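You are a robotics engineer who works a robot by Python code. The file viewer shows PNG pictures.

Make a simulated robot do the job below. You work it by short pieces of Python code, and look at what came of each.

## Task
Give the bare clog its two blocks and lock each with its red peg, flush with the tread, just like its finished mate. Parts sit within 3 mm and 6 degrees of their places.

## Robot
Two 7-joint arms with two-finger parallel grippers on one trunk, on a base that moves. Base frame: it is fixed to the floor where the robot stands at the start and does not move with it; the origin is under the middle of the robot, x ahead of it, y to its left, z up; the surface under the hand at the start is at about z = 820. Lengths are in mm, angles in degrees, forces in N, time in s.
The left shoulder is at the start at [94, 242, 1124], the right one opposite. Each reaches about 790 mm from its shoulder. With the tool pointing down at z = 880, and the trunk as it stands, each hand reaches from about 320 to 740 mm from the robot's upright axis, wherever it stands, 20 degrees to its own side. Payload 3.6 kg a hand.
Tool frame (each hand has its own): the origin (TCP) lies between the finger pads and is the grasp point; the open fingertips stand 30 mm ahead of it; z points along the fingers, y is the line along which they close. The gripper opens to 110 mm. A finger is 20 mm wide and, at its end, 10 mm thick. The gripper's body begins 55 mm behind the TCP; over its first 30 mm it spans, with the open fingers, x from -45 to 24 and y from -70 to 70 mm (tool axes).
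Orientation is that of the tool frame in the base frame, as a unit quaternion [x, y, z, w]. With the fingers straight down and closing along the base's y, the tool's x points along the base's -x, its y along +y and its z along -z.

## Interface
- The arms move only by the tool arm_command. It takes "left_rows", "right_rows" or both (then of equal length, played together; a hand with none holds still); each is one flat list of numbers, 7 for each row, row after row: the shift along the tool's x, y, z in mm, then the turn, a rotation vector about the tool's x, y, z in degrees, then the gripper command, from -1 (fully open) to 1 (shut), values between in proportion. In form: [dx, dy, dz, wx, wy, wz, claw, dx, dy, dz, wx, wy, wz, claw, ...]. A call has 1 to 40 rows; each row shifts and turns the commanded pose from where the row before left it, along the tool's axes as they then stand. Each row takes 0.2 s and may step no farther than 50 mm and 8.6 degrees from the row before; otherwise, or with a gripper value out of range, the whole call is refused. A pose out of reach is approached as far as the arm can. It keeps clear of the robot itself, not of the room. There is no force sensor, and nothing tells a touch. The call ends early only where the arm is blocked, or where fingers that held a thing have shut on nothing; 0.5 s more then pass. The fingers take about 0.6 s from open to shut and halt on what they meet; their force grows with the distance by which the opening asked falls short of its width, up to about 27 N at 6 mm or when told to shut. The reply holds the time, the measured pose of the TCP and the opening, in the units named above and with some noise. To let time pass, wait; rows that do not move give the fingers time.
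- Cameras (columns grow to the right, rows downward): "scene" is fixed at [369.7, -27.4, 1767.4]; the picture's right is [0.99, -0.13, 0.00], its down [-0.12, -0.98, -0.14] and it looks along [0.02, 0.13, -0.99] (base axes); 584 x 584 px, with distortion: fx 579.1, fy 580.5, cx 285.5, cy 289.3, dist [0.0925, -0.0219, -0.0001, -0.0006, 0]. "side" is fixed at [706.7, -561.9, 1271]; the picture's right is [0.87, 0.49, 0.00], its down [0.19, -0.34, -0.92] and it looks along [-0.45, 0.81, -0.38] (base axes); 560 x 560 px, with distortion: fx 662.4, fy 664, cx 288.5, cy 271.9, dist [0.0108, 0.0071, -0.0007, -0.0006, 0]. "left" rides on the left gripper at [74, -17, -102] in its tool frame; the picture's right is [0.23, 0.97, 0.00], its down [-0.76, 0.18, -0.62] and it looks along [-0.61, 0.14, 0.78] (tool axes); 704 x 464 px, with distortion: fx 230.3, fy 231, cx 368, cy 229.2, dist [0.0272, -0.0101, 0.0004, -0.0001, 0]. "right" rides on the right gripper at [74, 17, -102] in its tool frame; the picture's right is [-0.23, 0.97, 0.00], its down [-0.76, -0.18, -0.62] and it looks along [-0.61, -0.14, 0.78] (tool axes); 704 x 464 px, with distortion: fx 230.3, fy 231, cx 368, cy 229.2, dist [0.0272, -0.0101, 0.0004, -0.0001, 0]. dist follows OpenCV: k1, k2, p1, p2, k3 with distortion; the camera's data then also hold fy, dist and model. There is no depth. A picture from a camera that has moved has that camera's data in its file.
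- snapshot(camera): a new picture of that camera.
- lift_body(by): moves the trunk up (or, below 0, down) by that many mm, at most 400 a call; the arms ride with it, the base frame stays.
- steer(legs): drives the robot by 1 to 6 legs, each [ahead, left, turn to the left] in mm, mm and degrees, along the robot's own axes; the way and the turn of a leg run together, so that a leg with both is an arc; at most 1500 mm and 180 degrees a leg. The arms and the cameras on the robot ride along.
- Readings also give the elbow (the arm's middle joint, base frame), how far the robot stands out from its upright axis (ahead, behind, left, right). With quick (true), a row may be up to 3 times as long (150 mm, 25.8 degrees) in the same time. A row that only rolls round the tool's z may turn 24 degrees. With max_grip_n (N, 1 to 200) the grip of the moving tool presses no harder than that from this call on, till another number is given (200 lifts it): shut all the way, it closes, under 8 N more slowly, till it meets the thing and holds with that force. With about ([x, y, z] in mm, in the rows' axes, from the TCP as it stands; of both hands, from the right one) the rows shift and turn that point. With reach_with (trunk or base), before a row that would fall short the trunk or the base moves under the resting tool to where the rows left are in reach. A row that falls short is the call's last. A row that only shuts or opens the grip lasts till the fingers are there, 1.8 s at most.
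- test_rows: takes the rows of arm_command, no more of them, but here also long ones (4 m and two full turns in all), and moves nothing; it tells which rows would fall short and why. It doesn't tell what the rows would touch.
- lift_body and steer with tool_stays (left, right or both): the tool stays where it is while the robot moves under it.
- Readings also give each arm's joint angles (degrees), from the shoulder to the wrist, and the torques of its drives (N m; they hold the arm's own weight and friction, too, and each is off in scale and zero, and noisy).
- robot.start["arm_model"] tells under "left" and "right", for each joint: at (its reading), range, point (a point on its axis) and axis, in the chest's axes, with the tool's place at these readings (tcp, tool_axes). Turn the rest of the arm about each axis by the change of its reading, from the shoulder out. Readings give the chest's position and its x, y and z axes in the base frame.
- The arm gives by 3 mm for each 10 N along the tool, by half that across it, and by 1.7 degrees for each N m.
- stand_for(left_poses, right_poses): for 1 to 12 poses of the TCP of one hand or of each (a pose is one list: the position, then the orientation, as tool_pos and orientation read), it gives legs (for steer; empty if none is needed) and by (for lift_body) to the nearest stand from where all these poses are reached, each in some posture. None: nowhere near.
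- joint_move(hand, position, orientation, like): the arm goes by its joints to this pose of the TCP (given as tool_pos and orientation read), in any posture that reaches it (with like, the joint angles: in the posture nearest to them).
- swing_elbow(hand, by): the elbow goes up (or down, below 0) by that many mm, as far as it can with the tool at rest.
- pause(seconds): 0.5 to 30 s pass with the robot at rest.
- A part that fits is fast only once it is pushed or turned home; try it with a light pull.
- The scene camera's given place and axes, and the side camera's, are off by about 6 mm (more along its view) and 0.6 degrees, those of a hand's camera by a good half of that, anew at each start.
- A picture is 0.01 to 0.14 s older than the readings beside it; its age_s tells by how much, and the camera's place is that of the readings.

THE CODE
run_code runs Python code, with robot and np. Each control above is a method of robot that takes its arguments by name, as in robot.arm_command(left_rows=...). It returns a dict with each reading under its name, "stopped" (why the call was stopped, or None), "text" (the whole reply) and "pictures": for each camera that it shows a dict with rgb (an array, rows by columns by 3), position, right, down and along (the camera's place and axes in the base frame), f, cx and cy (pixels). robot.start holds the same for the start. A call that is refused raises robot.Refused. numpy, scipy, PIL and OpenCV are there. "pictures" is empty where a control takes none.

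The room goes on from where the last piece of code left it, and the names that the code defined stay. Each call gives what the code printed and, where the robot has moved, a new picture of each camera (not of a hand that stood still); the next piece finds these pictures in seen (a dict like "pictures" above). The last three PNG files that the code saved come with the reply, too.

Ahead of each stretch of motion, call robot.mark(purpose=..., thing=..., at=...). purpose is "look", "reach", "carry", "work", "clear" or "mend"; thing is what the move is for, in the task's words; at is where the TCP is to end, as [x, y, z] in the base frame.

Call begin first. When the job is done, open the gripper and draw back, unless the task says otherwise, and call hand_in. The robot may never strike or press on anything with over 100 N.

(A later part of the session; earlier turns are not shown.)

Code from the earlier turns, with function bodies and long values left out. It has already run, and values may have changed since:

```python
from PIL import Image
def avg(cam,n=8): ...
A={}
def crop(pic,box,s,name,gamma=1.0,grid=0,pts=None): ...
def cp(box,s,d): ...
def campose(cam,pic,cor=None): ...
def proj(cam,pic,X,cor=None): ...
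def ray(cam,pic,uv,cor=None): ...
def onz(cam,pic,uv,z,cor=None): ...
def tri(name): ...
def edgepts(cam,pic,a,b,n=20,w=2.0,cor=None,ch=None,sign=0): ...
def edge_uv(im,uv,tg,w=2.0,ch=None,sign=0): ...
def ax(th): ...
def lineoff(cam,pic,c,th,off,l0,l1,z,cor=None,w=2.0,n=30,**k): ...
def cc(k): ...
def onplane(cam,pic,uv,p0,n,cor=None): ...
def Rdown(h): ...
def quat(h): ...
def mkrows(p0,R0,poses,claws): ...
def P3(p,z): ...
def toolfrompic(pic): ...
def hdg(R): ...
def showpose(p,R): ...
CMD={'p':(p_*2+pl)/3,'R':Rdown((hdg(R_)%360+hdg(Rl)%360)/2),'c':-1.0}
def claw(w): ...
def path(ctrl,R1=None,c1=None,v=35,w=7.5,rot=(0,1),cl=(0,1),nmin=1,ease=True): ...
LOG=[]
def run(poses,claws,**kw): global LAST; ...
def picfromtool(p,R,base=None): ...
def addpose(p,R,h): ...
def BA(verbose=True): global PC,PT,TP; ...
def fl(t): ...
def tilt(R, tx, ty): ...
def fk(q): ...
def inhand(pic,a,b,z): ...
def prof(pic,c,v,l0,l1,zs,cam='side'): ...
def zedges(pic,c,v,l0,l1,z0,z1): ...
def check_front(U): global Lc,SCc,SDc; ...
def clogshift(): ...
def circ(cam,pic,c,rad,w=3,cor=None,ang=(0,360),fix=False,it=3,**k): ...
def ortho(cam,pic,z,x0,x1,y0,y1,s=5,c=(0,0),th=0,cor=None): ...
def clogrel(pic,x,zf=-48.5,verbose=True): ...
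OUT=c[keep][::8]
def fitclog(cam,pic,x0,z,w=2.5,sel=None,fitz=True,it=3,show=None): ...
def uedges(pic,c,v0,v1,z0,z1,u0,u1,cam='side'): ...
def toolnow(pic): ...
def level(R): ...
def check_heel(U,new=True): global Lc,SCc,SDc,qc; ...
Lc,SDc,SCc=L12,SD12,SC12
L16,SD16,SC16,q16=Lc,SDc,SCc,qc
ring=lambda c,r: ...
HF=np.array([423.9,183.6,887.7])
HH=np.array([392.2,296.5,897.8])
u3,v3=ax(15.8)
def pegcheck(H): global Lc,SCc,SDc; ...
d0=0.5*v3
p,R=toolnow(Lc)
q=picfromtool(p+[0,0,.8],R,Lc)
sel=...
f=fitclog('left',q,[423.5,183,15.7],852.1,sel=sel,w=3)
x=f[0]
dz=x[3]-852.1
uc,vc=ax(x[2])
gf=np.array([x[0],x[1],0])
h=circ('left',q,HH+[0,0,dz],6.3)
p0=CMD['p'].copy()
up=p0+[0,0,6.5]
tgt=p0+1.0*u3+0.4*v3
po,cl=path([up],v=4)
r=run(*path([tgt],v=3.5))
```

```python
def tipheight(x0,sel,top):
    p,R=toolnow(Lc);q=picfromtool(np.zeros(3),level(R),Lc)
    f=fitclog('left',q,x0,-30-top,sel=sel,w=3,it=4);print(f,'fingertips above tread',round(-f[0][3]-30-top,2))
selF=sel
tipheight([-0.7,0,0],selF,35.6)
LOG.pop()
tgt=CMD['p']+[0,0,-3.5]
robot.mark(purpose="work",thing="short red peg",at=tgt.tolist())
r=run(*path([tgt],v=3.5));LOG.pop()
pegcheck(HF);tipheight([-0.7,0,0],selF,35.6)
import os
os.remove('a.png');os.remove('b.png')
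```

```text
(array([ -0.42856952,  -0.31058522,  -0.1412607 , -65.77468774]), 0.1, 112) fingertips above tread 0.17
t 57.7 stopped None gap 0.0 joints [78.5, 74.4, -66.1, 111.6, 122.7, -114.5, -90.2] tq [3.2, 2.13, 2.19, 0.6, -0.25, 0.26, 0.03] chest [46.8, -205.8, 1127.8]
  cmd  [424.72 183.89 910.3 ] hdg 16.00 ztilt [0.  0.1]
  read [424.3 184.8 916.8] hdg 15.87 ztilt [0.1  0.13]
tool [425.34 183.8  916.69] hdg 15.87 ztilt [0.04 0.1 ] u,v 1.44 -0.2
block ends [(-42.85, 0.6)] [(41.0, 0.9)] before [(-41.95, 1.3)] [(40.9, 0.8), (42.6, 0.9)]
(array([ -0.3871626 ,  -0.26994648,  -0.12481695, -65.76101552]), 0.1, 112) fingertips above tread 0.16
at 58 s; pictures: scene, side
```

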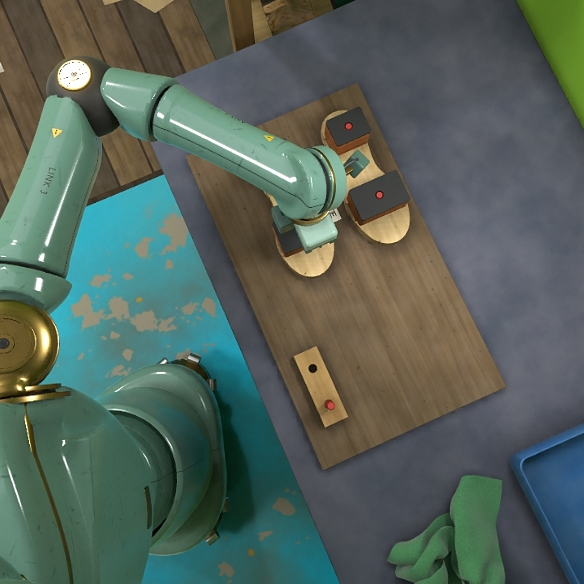

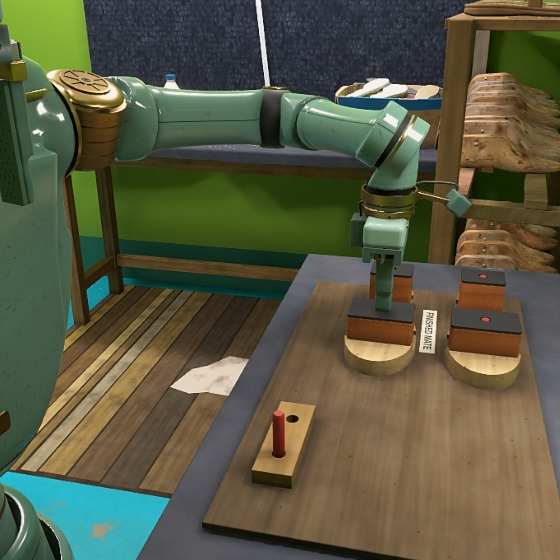

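```python
p0=CMD['p'].copy();tgt=np.array([427.1,-91.0,905.8])
robot.mark(purpose="reach",thing="long red peg",at=tgt.tolist())
po,cl=path([p0+[0,0,18],p0+[0,0,42],tgt+[0,0,56],tgt+[0,0,25],tgt],tilt(Rdown(16),0,0.15),claw(30),v=34,cl=(0.1,0.5))
for p,R in po:print(p.round(1))
r=run(po,cl)
L20,_=avg('left');SD20,_=avg('side');SC20,_=avg('scene');p,R=toolnow(L20);print(showpose(p,R))
q=picfromtool(p+[0,0,.8],R,L20)
c=circ('left',q,PT['P2'],4.5,w=2);print(c,'rel u,v',(c[0]-p)@u3,(c[0]-p)@v3)
crop(L20,(320,150,440,250),9,'a.png',0.7,10,proj('left',q,ring(c[0],4.5)))
crop(SD20,(335,250,530,370),7,'b.png',0.7,10)
```

```text
[424.7 183.9 920.3]
[424.7 183.9 940.5]
[425.  156.  949.6]
[425.2 123.2 953. ]
[425.5  90.4 955.2]
[425.8  57.5 956.6]
[426.1  24.5 957.7]
[426.4  -8.4 958.2]
[426.7 -41.3 957.6]
[427.  -74.1 954.7]
[427.1 -91.  936. ]
[427.1 -91.  915.8]
[427.1 -91.  905.8]
t 60.6 stopped None gap 29.9 joints [87.5, 33.0, -78.5, 112.5, 122.1, -121.5, -44.2] tq [9.72, 0.52, 7.02, 2.12, -0.07, -0.11, 0.13] chest [48.3, -204.4, 1128.0]
  cmd  [427.1 -91.  905.8] hdg 16.00 ztilt [0.   0.15]
  read [428.8 -92.  905.4] hdg 15.98 ztilt [-0.16  0.32]
[427.9  -91.69 905.29] hdg 16.04 ztilt [-0.15  0.3 ]
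(array([427.23301787, -92.44974902, 893.35224989]), 4.58, 0.07, 48) rel u,v -0.8469720727581199 -0.5478222885718929
at 61 s; pictures: scene, left, side, a.png, b.png
```

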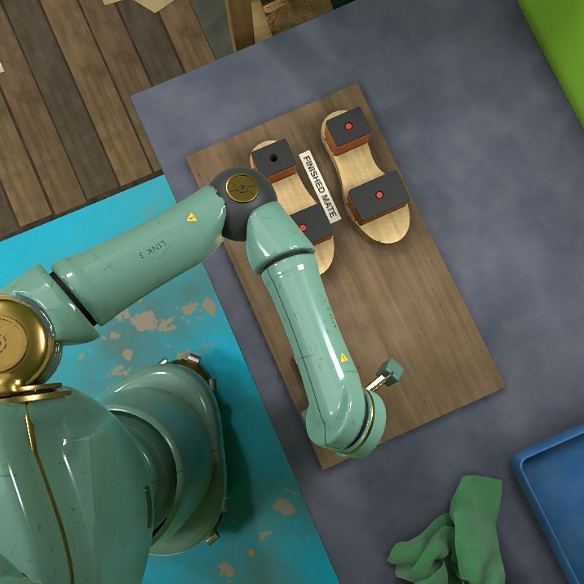

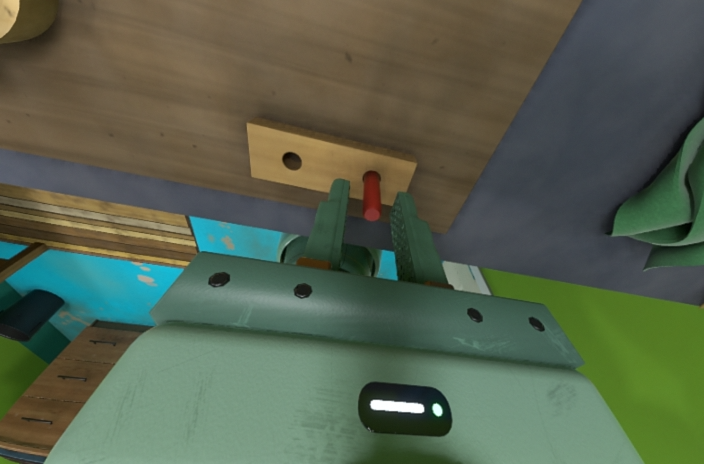

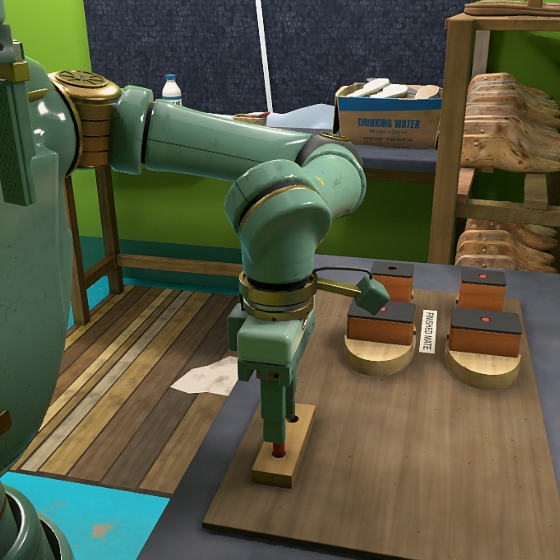

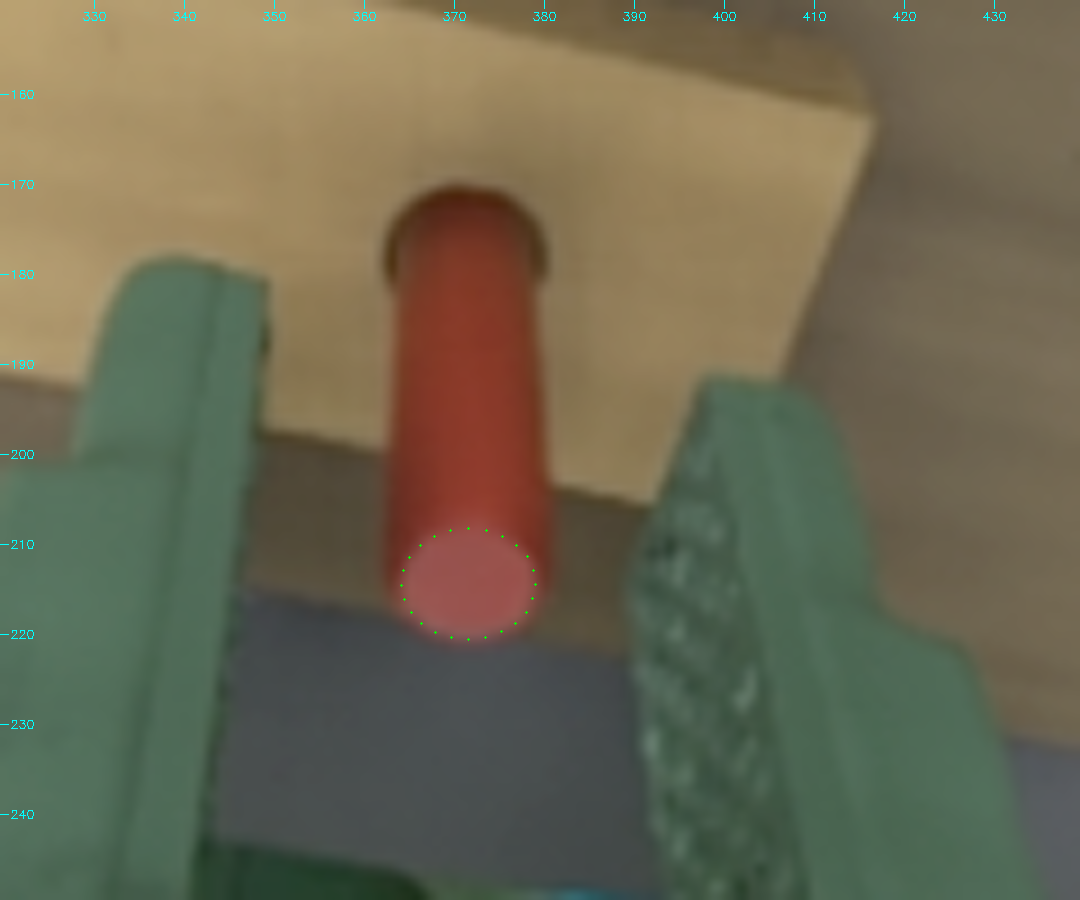

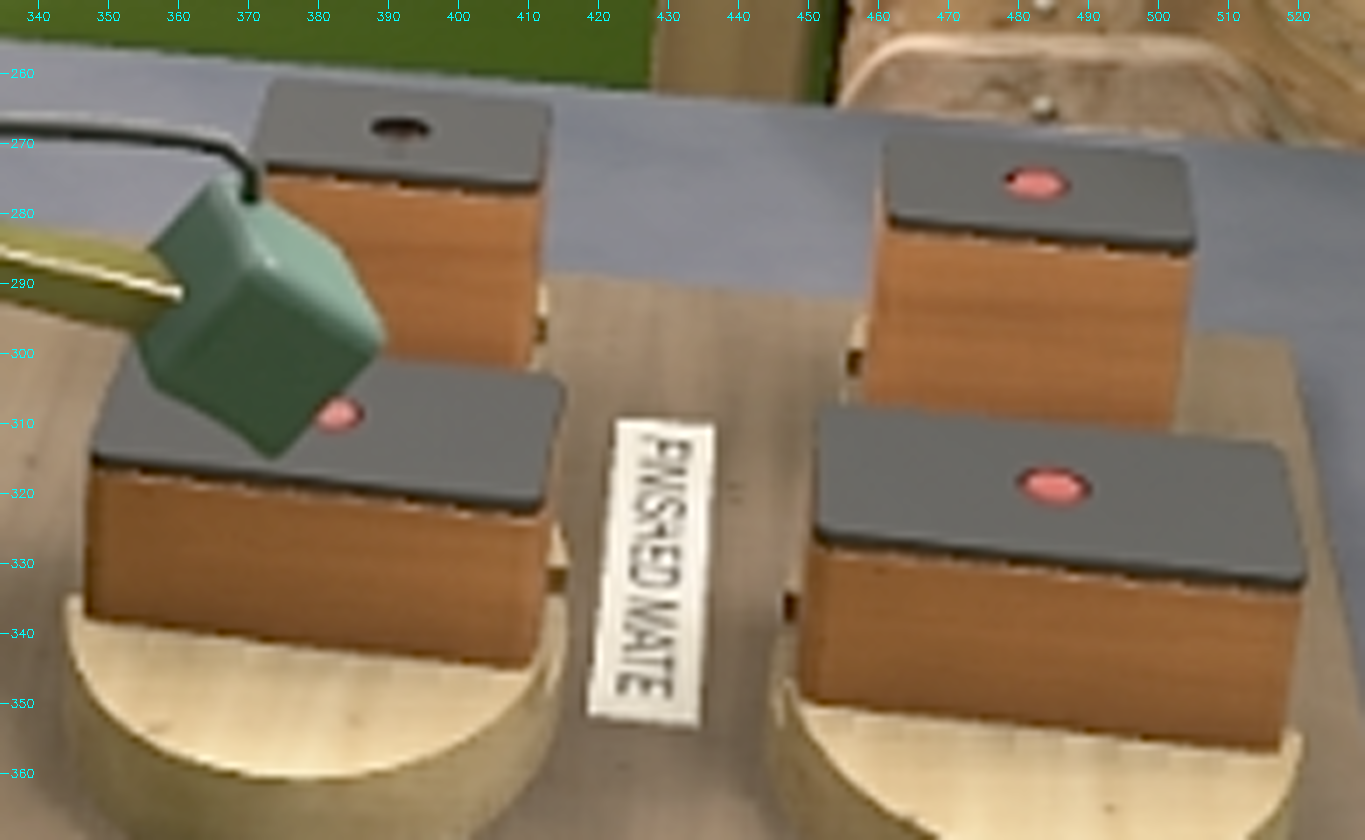

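```python
print(circ('scene',SC20,HH,6.2,w=2))
r=run([(CMD['p'],CMD['R'])],[1.0])
assert 8<r['left_finger_gap']<12
p0=CMD['p'].copy();tgt=np.array([392.4,295.7,978.2])
robot.mark(purpose="carry",thing="long red peg",at=tgt.tolist())
po,cl=path([p0+[0,0,20],p0+[0,0,40],p0+[-4,45,85],tgt+[0,0,24],tgt],tilt(Rdown(16),-0.05,0.05),v=30)
r=run(po,cl)
pegcheck(HH)
```

```text
(array([392.21675137, 296.5879851 , 897.8       ]), 6.28, 0.08, 48)
t 61.2 stopped None gap 10.7 joints [87.4, 33.0, -78.4, 112.4, 122.0, -121.5, -44.3] tq [10.18, 0.03, 7.06, 2.32, -0.08, 0.0, 0.04] chest [48.3, -204.4, 1128.0]
  cmd  [427.1 -91.  905.8] hdg 16.00 ztilt [0.   0.15]
  read [429.2 -91.9 904.9] hdg 15.98 ztilt [-0.16  0.32]
t 65.5 stopped None gap 10.7 joints [86.5, 87.7, -66.0, 103.5, 133.6, -122.3, -105.5] tq [5.98, 3.4, 7.43, 0.15, 0.01, -0.09, 0.05] chest [48.1, -204.2, 1128.0]
  cmd  [392.4 295.7 978.2] hdg 16.00 ztilt [-0.05  0.05]
  read [393.6 296.5 978.9] hdg 15.98 ztilt [-0.13  0.1 ]
tool [393.42 296.55 978.43] hdg 16.09 ztilt [-0.13  0.07] u,v 1.19 -0.29
block ends [(-29.65, 1.1)] [(28.55, 0.3), (30.65, 0.9)] before [(-29.85, 0.9)] [(28.45, 0.3), (30.65, 1.3)]
at 65 s; pictures: scene, left, side, a.png, b.png
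```

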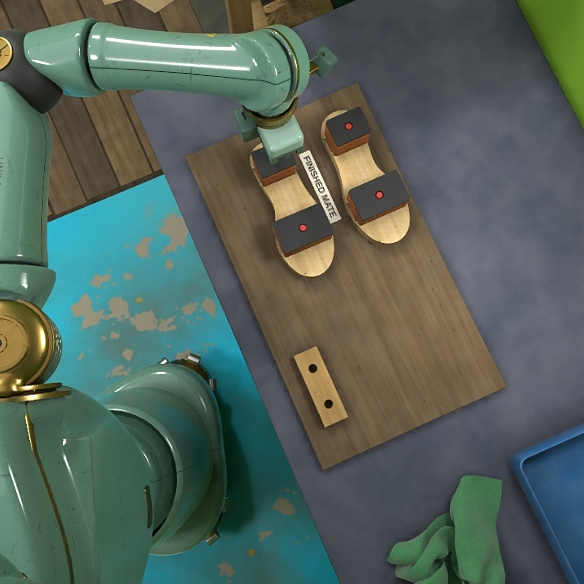

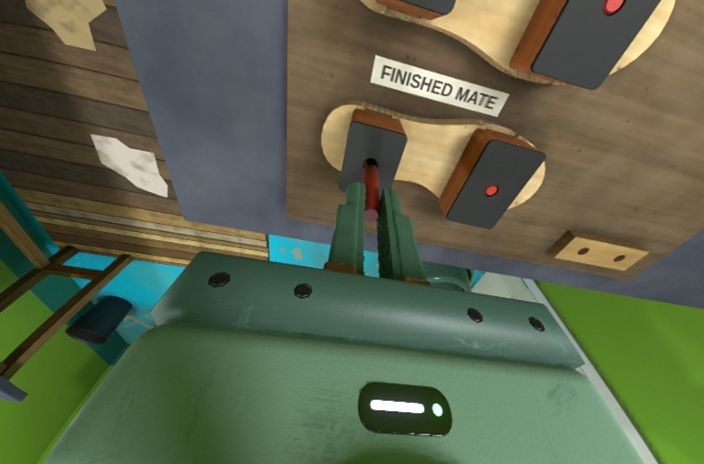

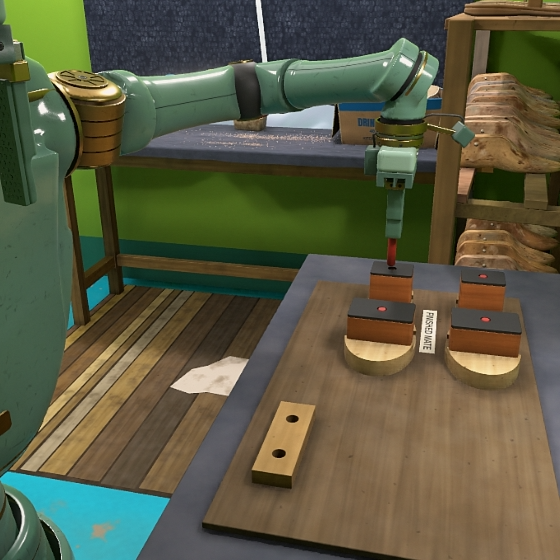

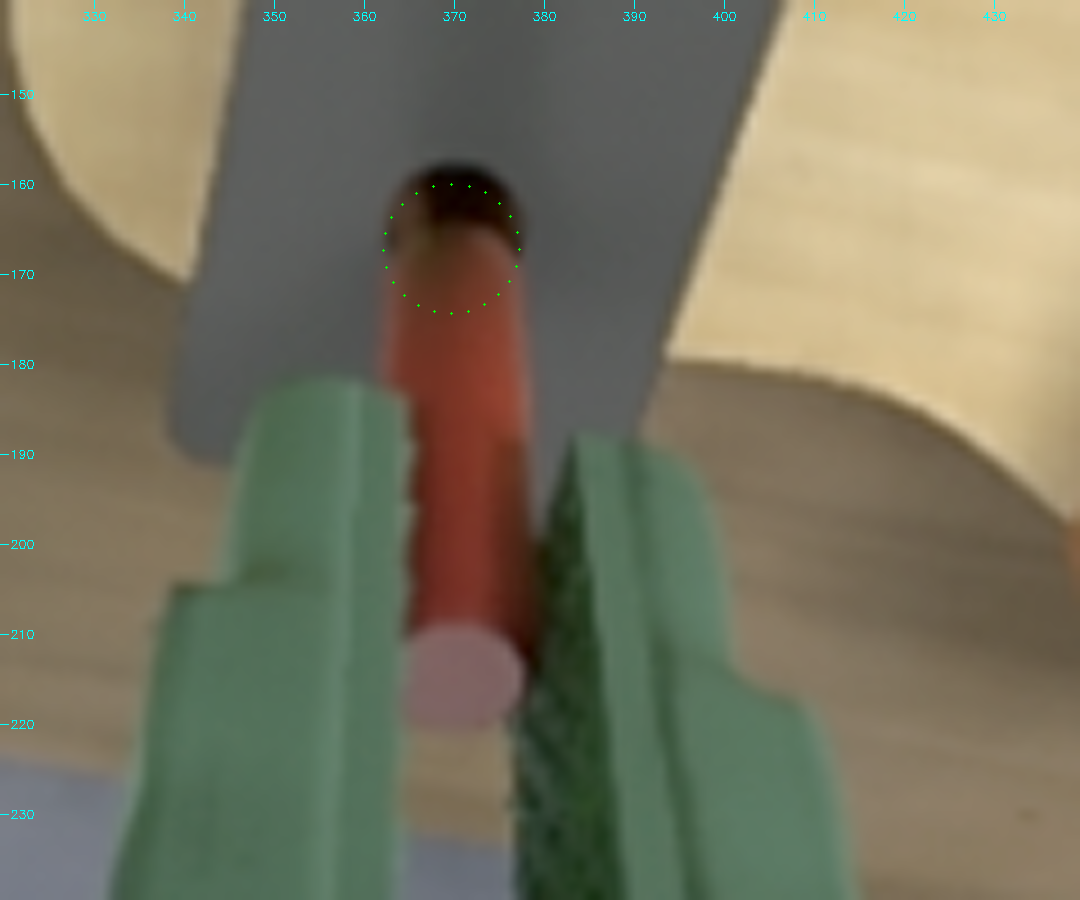

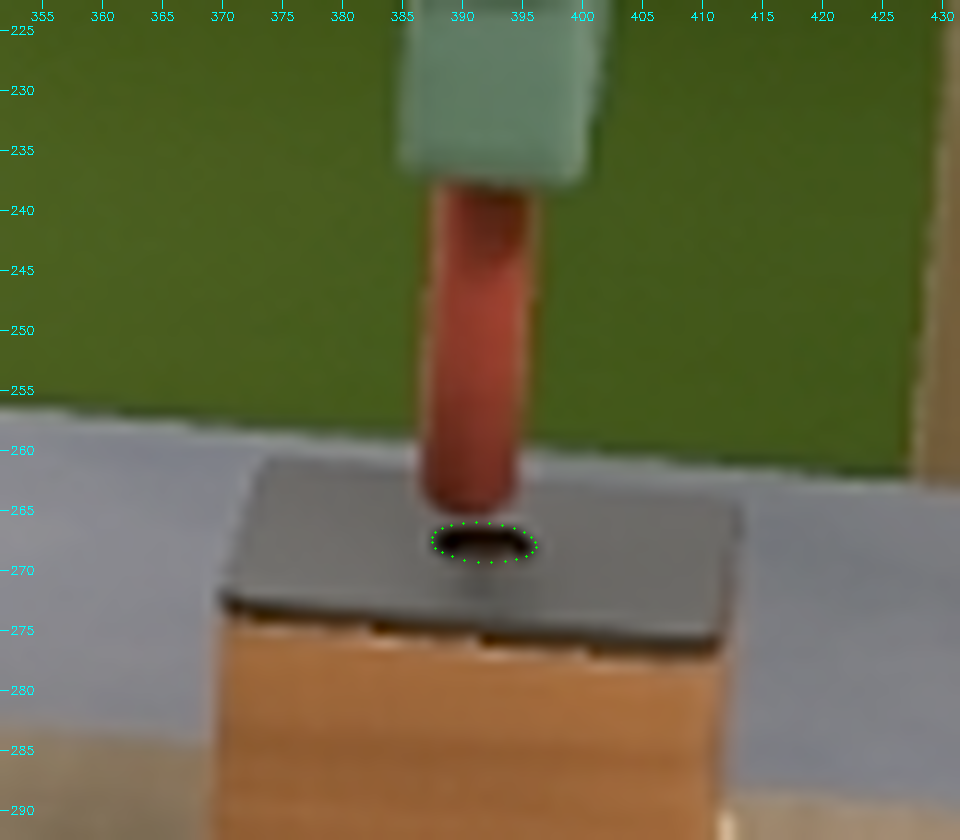

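```python
SD21=SDc
p0=CMD['p'].copy();d0=2.4*u3+0.1*v3;tgt=p0+d0+[0,0,-16]
robot.mark(purpose="work",thing="long red peg",at=tgt.tolist())
r=run(*path([p0+d0+[0,0,-0.5],p0+d0+[0,0,-4],tgt],v=3.5))
pegcheck(HH)
def pegu(pic,H,z0,z1):return uedges(pic,H,0,0,z0,z1,-9,9)
print(pegu(SD21,HH,912,925),pegu(SDc,HH,912,922))
```

```text
t 67.1 stopped None gap 10.7 joints [84.4, 87.9, -67.0, 103.6, 130.2, -117.6, -108.4] tq [5.74, 4.11, 6.98, 0.28, 0.01, -0.08, 0.07] chest [48.2, -204.2, 1128.0]
  cmd  [394.68 296.45 962.2 ] hdg 16.00 ztilt [-0.05  0.05]
  read [394.7 296.1 960.9] hdg 15.98 ztilt [-0.13  0.1 ]
tool [394.42 296.57 961.39] hdg 16.06 ztilt [-0.09  0.07] u,v 2.16 -0.54
block ends [(-29.65, 1.1)] [(28.5, 0.3), (30.65, 0.9)] before [(-29.85, 0.9)] [(28.45, 0.3), (30.65, 1.3)]
[(-7.25, 0.7), (3.95, 1.2)] [(-6.45, 0.9), (6.05, 0.8)]
at 67 s; pictures: scene, left, side, a.png, b.png
```

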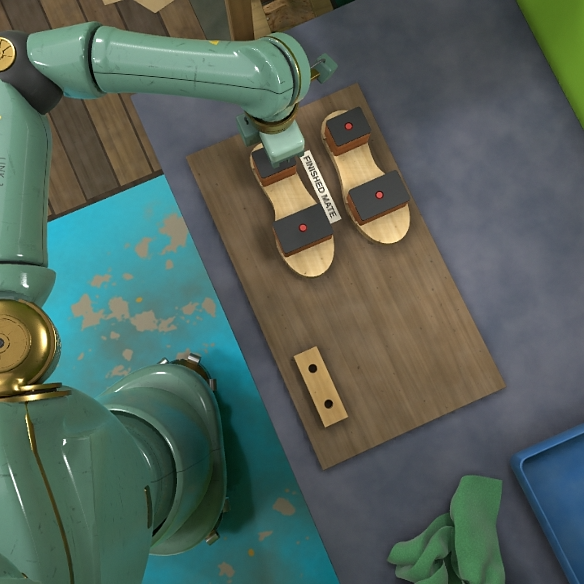

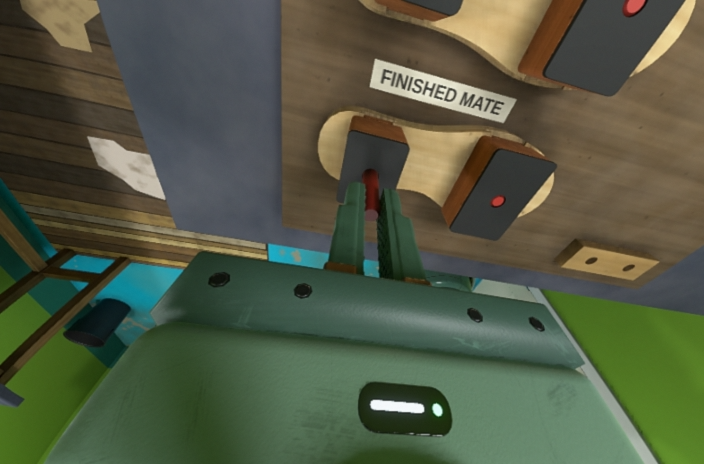

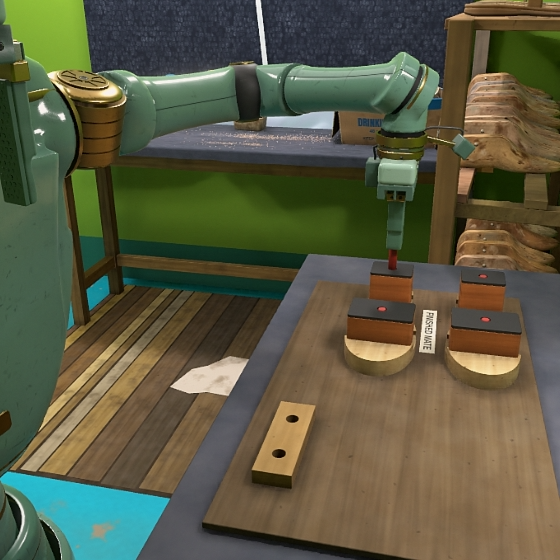

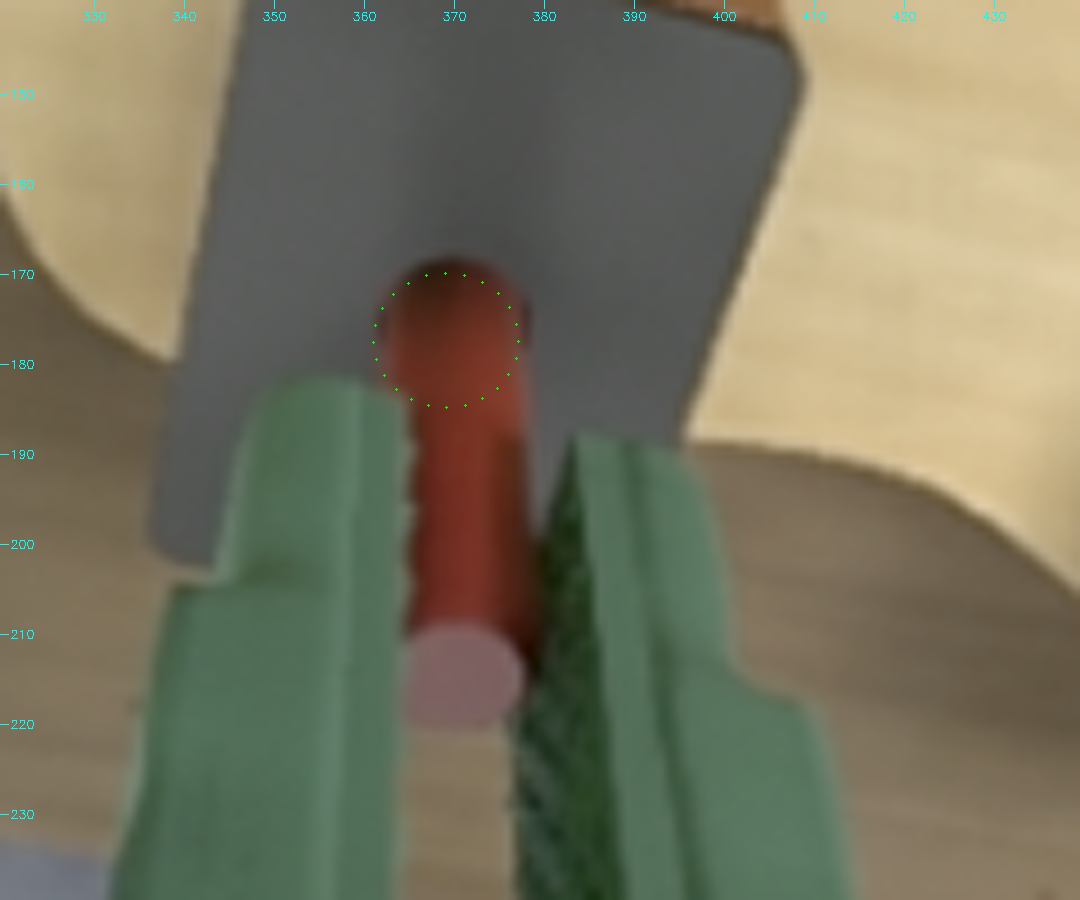

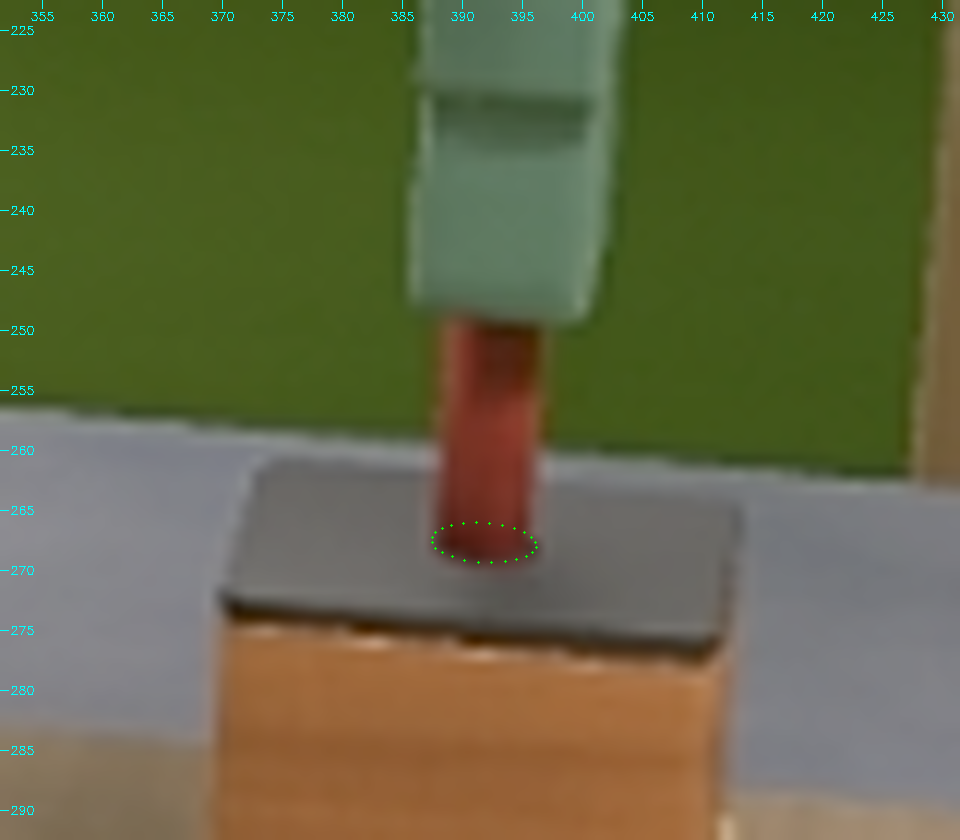

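```python
p0=CMD['p'].copy();tgt=p0+0.3*u3+0.2*v3+[0,0,-29]
robot.mark(purpose="work",thing="long red peg",at=tgt.tolist())
r=run(*path([tgt],v=5.5))
pegcheck(HH)
selH=((OUT[:,1]>35)&(OUT[:,1]<85)&(OUT[:,0]>0))|((OUT[:,1]>142)&(OUT[:,0]>-10))|((OUT[:,0]<0)&(OUT[:,1]>32)&(OUT[:,1]<75))
def heelrel():
    p,R=toolnow(Lc);q=picfromtool(np.zeros(3),level(R),Lc)
    f=fitclog('left',q,[-1.5,-117.2,-0.3],851.3-p[2],sel=selH,w=3,it=4);x=f[0];uc,vc=ax(x[2]);g=P3(x[:2],0)+117.2*vc;print(f,'GH',g.round(2),'tips above tread',round(-x[3]-75.7,2))
    print('ends',[fl(lineoff('left',q,g,x[2]+90,s*29.6,-18,18,x[3]+45.7,w=2.5)) for s in(-1,)],'sides',[fl(lineoff('left',q,g,x[2],s*22.7,8,25,x[3]+45.7,w=2)) for s in(1,-1)])
heelrel()
```

```text
t 68.8 stopped None gap 10.7 joints [81.1, 87.8, -68.7, 103.9, 125.2, -110.9, -111.7] tq [5.58, 3.11, 7.2, 0.83, 0.48, 0.46, 0.14] chest [48.1, -204.0, 1128.0]
  cmd  [394.92 296.72 933.2 ] hdg 16.00 ztilt [-0.05  0.05]
  read [395.2 295.9 934.1] hdg 15.98 ztilt [-0.16  0.32]
tool [395.27 295.67 933.46] hdg 16.10 ztilt [-0.2   0.27] u,v 2.73 -1.63
block ends [(-29.25, 1.2)] [(28.8, 0.3), (30.85, 1.1)] before [(-29.85, 0.9)] [(28.45, 0.3), (30.65, 1.3)]
(array([  -2.78920032, -115.84898648,   -0.42712989,  -82.37407585]), 0.1, 88) GH [-1.92  1.35  0.  ] tips above tread 6.67
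ends [(-30.56, 89.79, 0.05, 30.0)] sides [(22.42, -0.81, 0.06, 30.0), (-23.02, -0.51, 0.02, 27.0)]
at 69 s; pictures: scene, left, side, a.png, b.png
```

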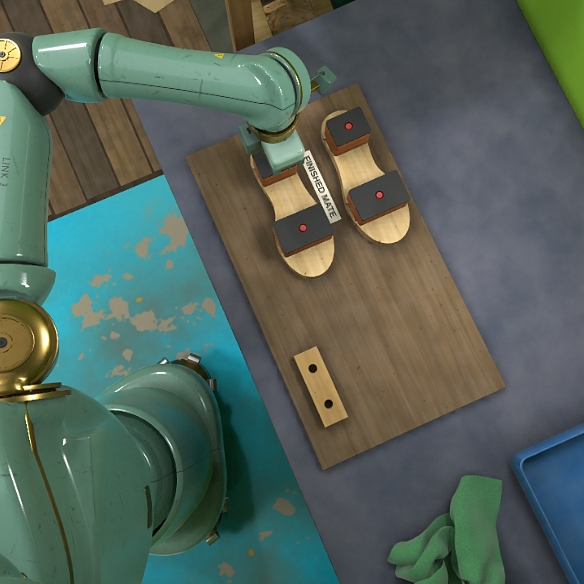

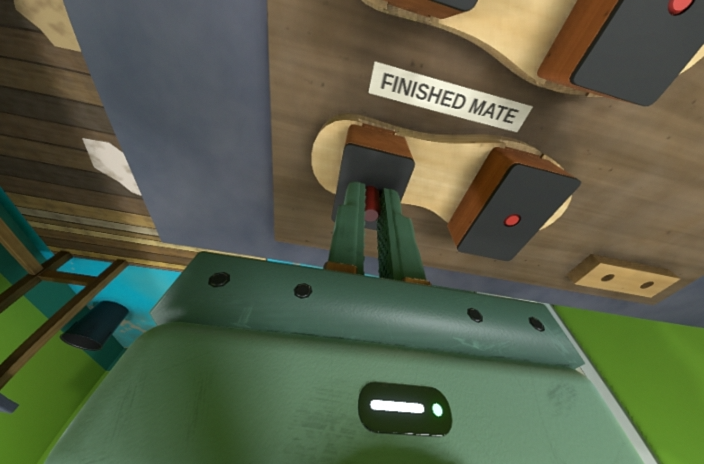

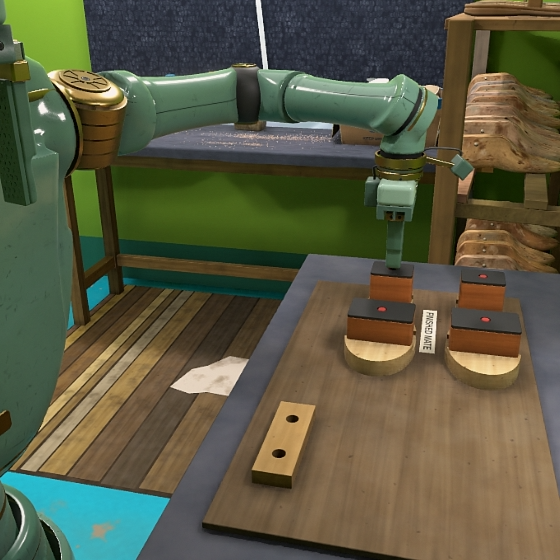

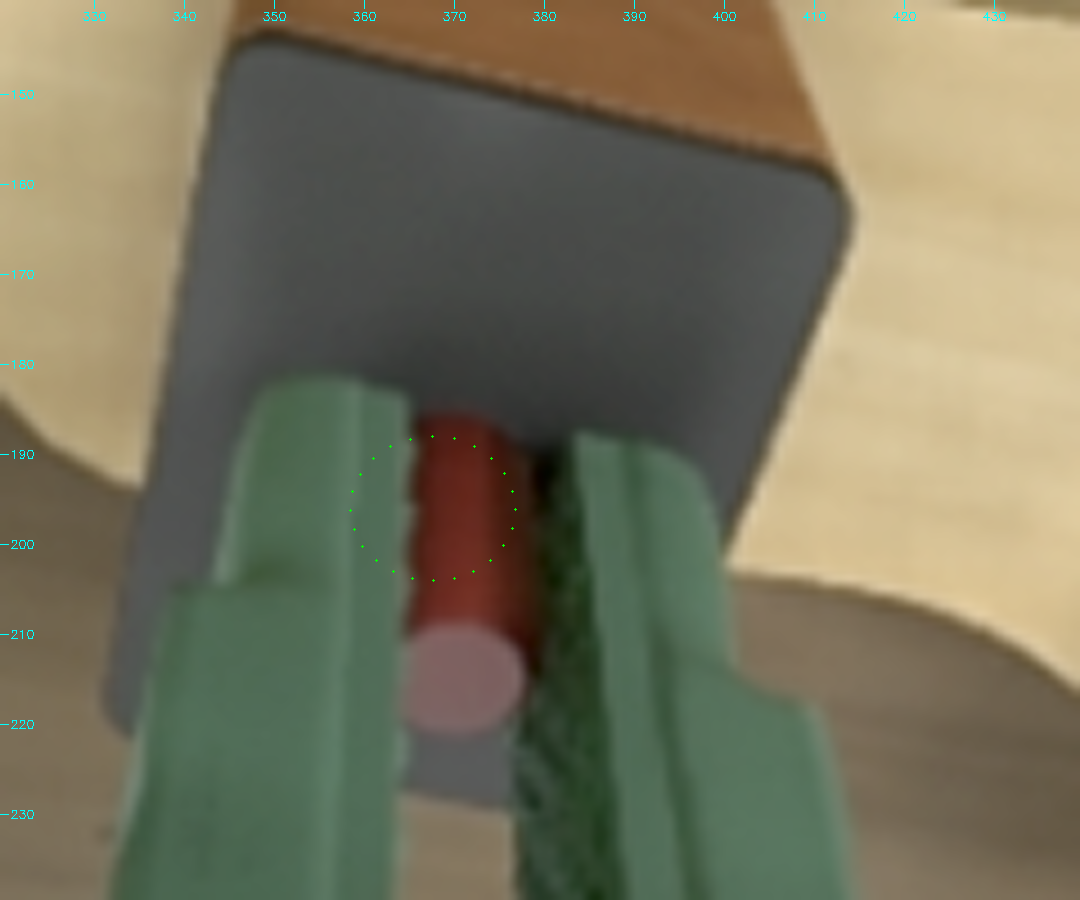

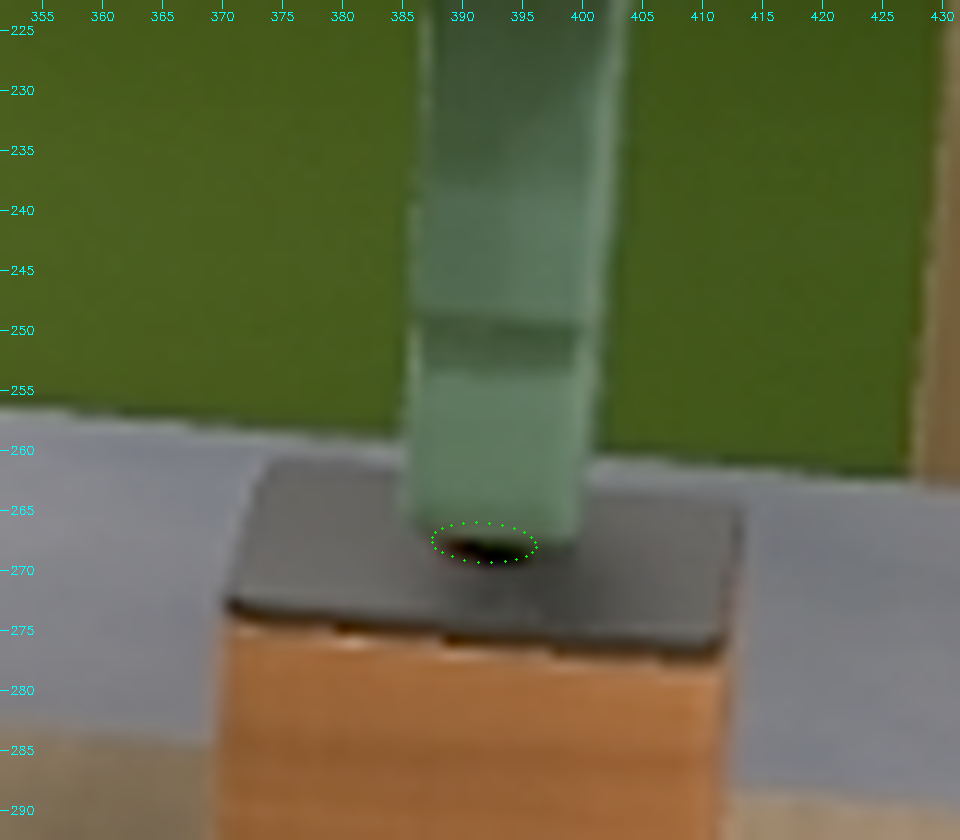

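```python
r=run([(CMD['p'],CMD['R'])],[claw(20)])
pegcheck(HH);heelrel()
p,R=toolnow(Lc);q=picfromtool(np.zeros(3),level(R),Lc)
im=Lc['fl'];m=(im[...,0]>120)&(im[...,0]>1.6*im[...,1])&(im[...,2]>45);m[:180]=0;m[225:]=0;m[:,:355]=0;m[:,385:]=0;uv=np.argwhere(m).mean(0)[::-1];print(uv,m.sum())
for h in(0,4,8,10):print(h,onz('left',q,uv,-36.5+h).round(2))
```

```text
t 69.6 stopped None gap 19.6 joints [81.1, 87.7, -68.7, 103.8, 125.2, -110.9, -111.7] tq [6.08, 4.94, 7.39, 0.99, -0.01, -0.04, 0.1] chest [48.2, -204.2, 1128.0]
  cmd  [394.92 296.72 933.2 ] hdg 16.00 ztilt [-0.05  0.05]
  read [395.4 295.7 933.7] hdg 16.10 ztilt [-0.28  0.31]
tool [395.61 295.52 933.2 ] hdg 16.13 ztilt [-0.25  0.24] u,v 3.02 -1.87
block ends [(-29.9, 1.1)] [(28.35, 0.3), (30.6, 1.0)] before [(-29.85, 0.9)] [(28.45, 0.3), (30.65, 1.3)]
(array([  -3.0771212 , -115.61449314,   -0.43730573,  -81.92257655]), 0.11, 88) GH [-2.18  1.58  0.  ] tips above tread 6.22
ends [(nan, nan, nan, nan)] sides [(22.69, 0.03, 0.03, 29.0), (-22.56, -0.24, 0.02, 24.0)]
[368.07352941 194.58823529] 68
0 [[ -1.48   1.62 -36.5 ]]
4 [[  0.78   2.13 -32.5 ]]
8 [[  3.04   2.65 -28.5 ]]
10 [[  4.17   2.9  -26.5 ]]
at 70 s; pictures: scene, left, side, a.png, b.png
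```

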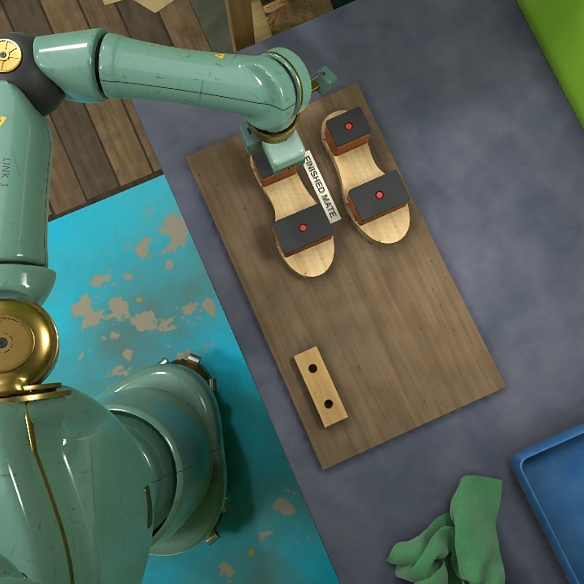

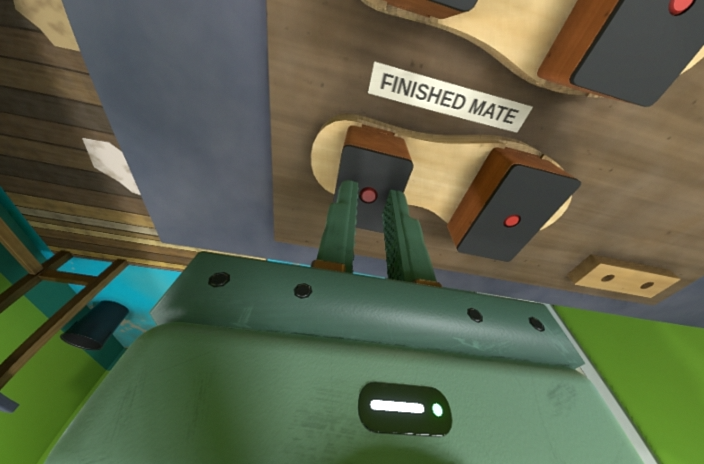

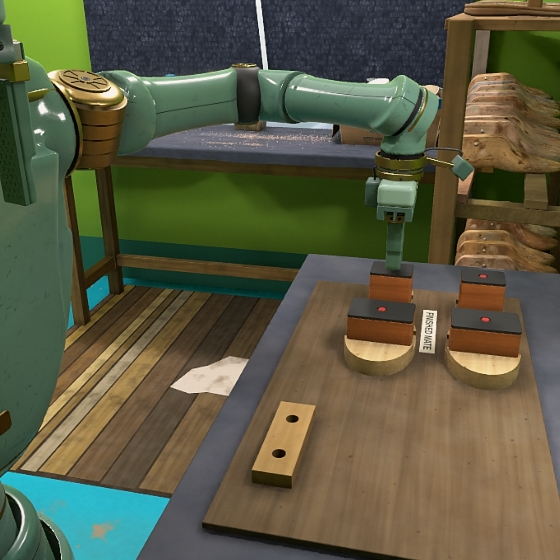

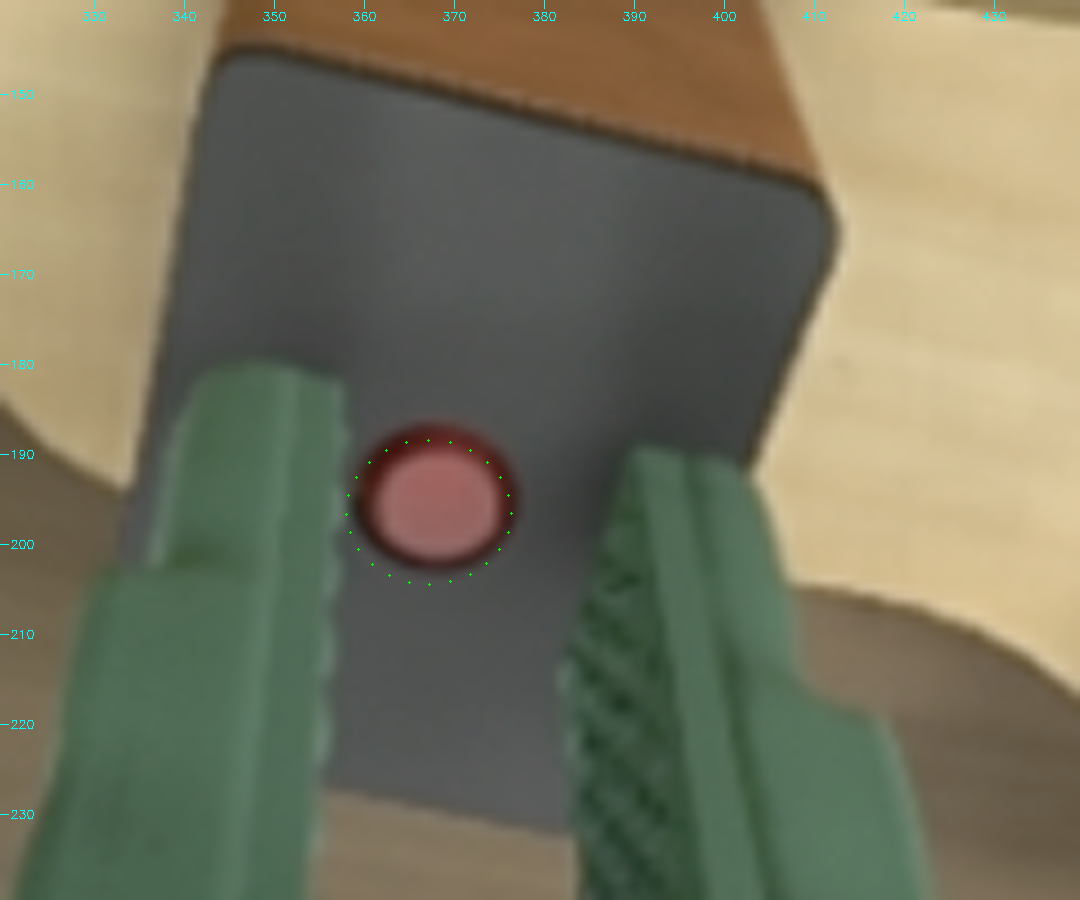

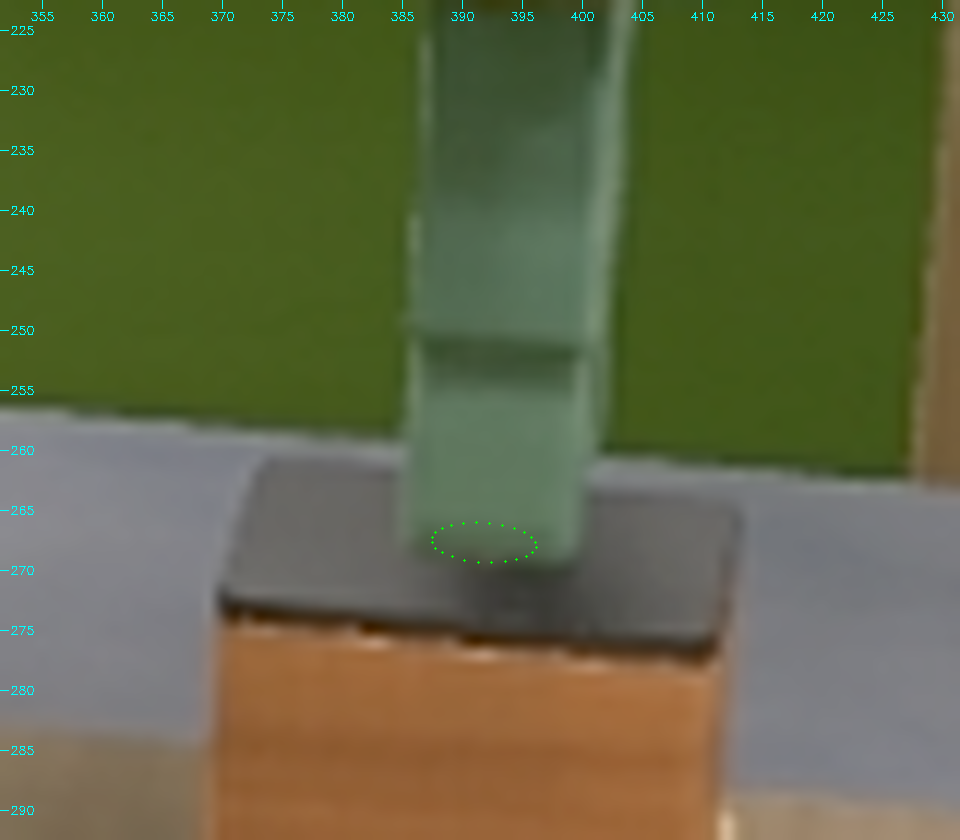

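```python
p0=CMD['p'].copy();d0=-1.5*u3+1.4*v3;tgt=p0+d0+[0,0,-11.5]
robot.mark(purpose="work",thing="long red peg",at=tgt.tolist())
r=run(*path([p0+d0+[0,0,-1],p0+d0+[0,0,-4],tgt],None,1.0,v=2.8,cl=(0,0.03)));LOG.pop()
Lc,_=avg('left',4);heelrel()
```

```text
t 70.8 stopped None gap 0.0 joints [80.1, 88.1, -69.1, 103.5, 123.9, -108.6, -113.4] tq [2.78, 2.74, 3.6, 0.53, -0.25, 0.47, 0.02] chest [46.6, -206.4, 1129.1]
  cmd  [393.09 297.66 921.7 ] hdg 16.00 ztilt [-0.05  0.05]
  read [393.6 297.1 926.8] hdg 16.10 ztilt [-0.03  0.23]
(array([  -1.89678247, -118.36099768,   -0.43765725,  -75.69908314]), 0.11, 88) GH [-1.   -1.16  0.  ] tips above tread -0.0
ends [(nan, nan, nan, nan)] sides [(23.04, -1.24, 0.05, 30.0), (-22.39, -0.95, 0.04, 30.0)]
at 71 s; pictures: scene, left, side
```

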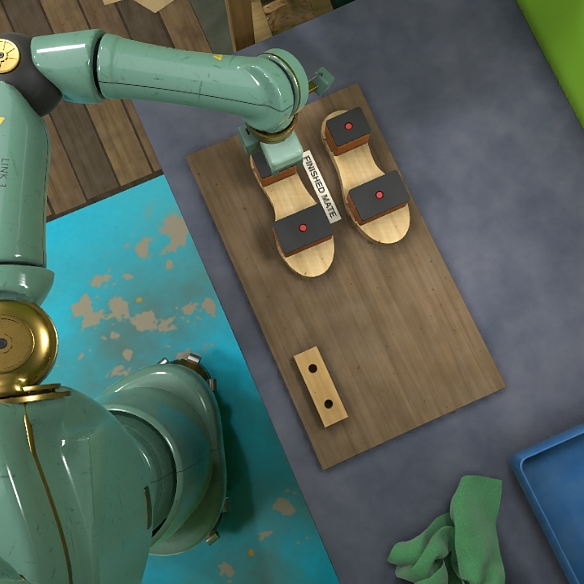

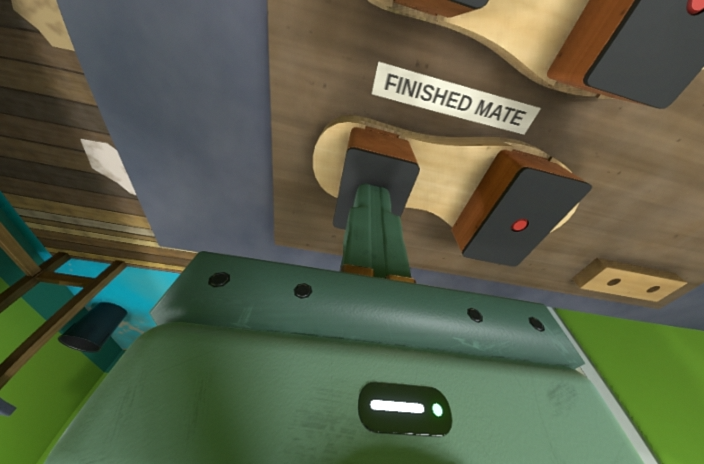

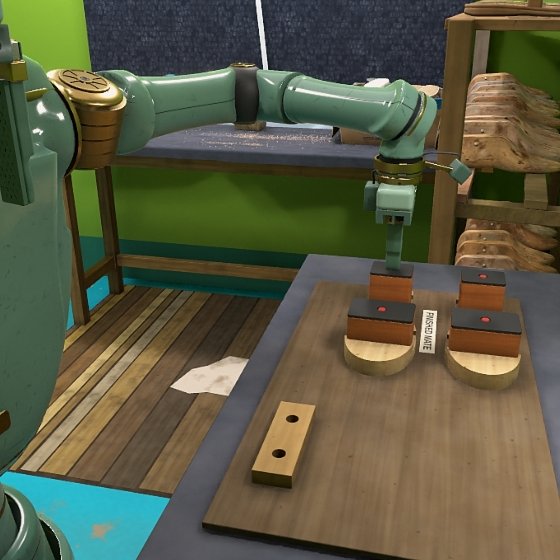

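```python
p0=CMD['p'].copy();tgt=np.array([393,297,1055.])
po,cl=path([tgt],None,-1.0,v=30,cl=(0.15,0.9))
t=robot.test_rows(left_rows=mkrows(CMD['p'],CMD['R'],po,cl))['text'];print(t);assert t.startswith('every')
robot.mark(purpose="clear",thing="clog",at=tgt.tolist())
r=run(po,cl)
Lc,_=avg('left');SDc,_=avg('side');SCc,_=avg('scene')
sel=(OUT[:,1]<-35)|((OUT[:,1]>48)&(OUT[:,1]<88))
f=fitclog('scene',SCc,[423.6,183,15.7],852.1,sel=sel,fitz=False);f0=fitclog('scene',A['scene'],[400.6,175,16.5],852.1,sel=sel,fitz=False);print(f,f0)
x=f[0];uc,vc=ax(x[2])
for H,hw,L in((HF,26.7,34),(HH,22.7,23)):
    c=circ('scene',SCc,H,4.8,w=1.5);print('peg rel clog',((c[0]-P3(x,0))@uc).round(2),((c[0]-P3(x,0))@vc).round(2),'block edge',fl(lineoff('scene',SCc,c[0],x[2],hw,-L,L,H[2],w=1.5)))
crop(SDc,(335,250,530,395),7,'a.png',0.8)
crop(SCc,(235,100,425,290),6,'b.png',0.8)
crop(Lc,(300,0,560,190),5,'c.png',0.8)
```

```text
every row is in reach
t 72.5 stopped None gap 109.4 joints [94.5, 84.0, -59.5, 99.6, 153.8, -148.6, -86.9] tq [5.81, 1.59, 6.36, 0.36, -0.15, -0.02, 0.11] chest [48.7, -204.6, 1128.4]
  cmd  [ 393.  297. 1055.] hdg 16.00 ztilt [-0.05  0.05]
  read [ 392.8  296.9 1056.3] hdg 16.10 ztilt [0.11 0.02]
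(array([423.75925645, 182.53026617,  15.71427991, 852.1008922 ]), 0.1, 115) (array([400.51891236, 174.64375205,  16.47804911, 852.10087351]), 0.1, 116)
peg rel clog -0.28 0.46 block edge (26.62, 15.47, 0.11, 29.0)
peg rel clog 0.16 117.66 block edge (22.77, 15.28, 0.08, 25.0)
at 72 s; pictures: scene, left, side, a.png, b.png, c.png
```

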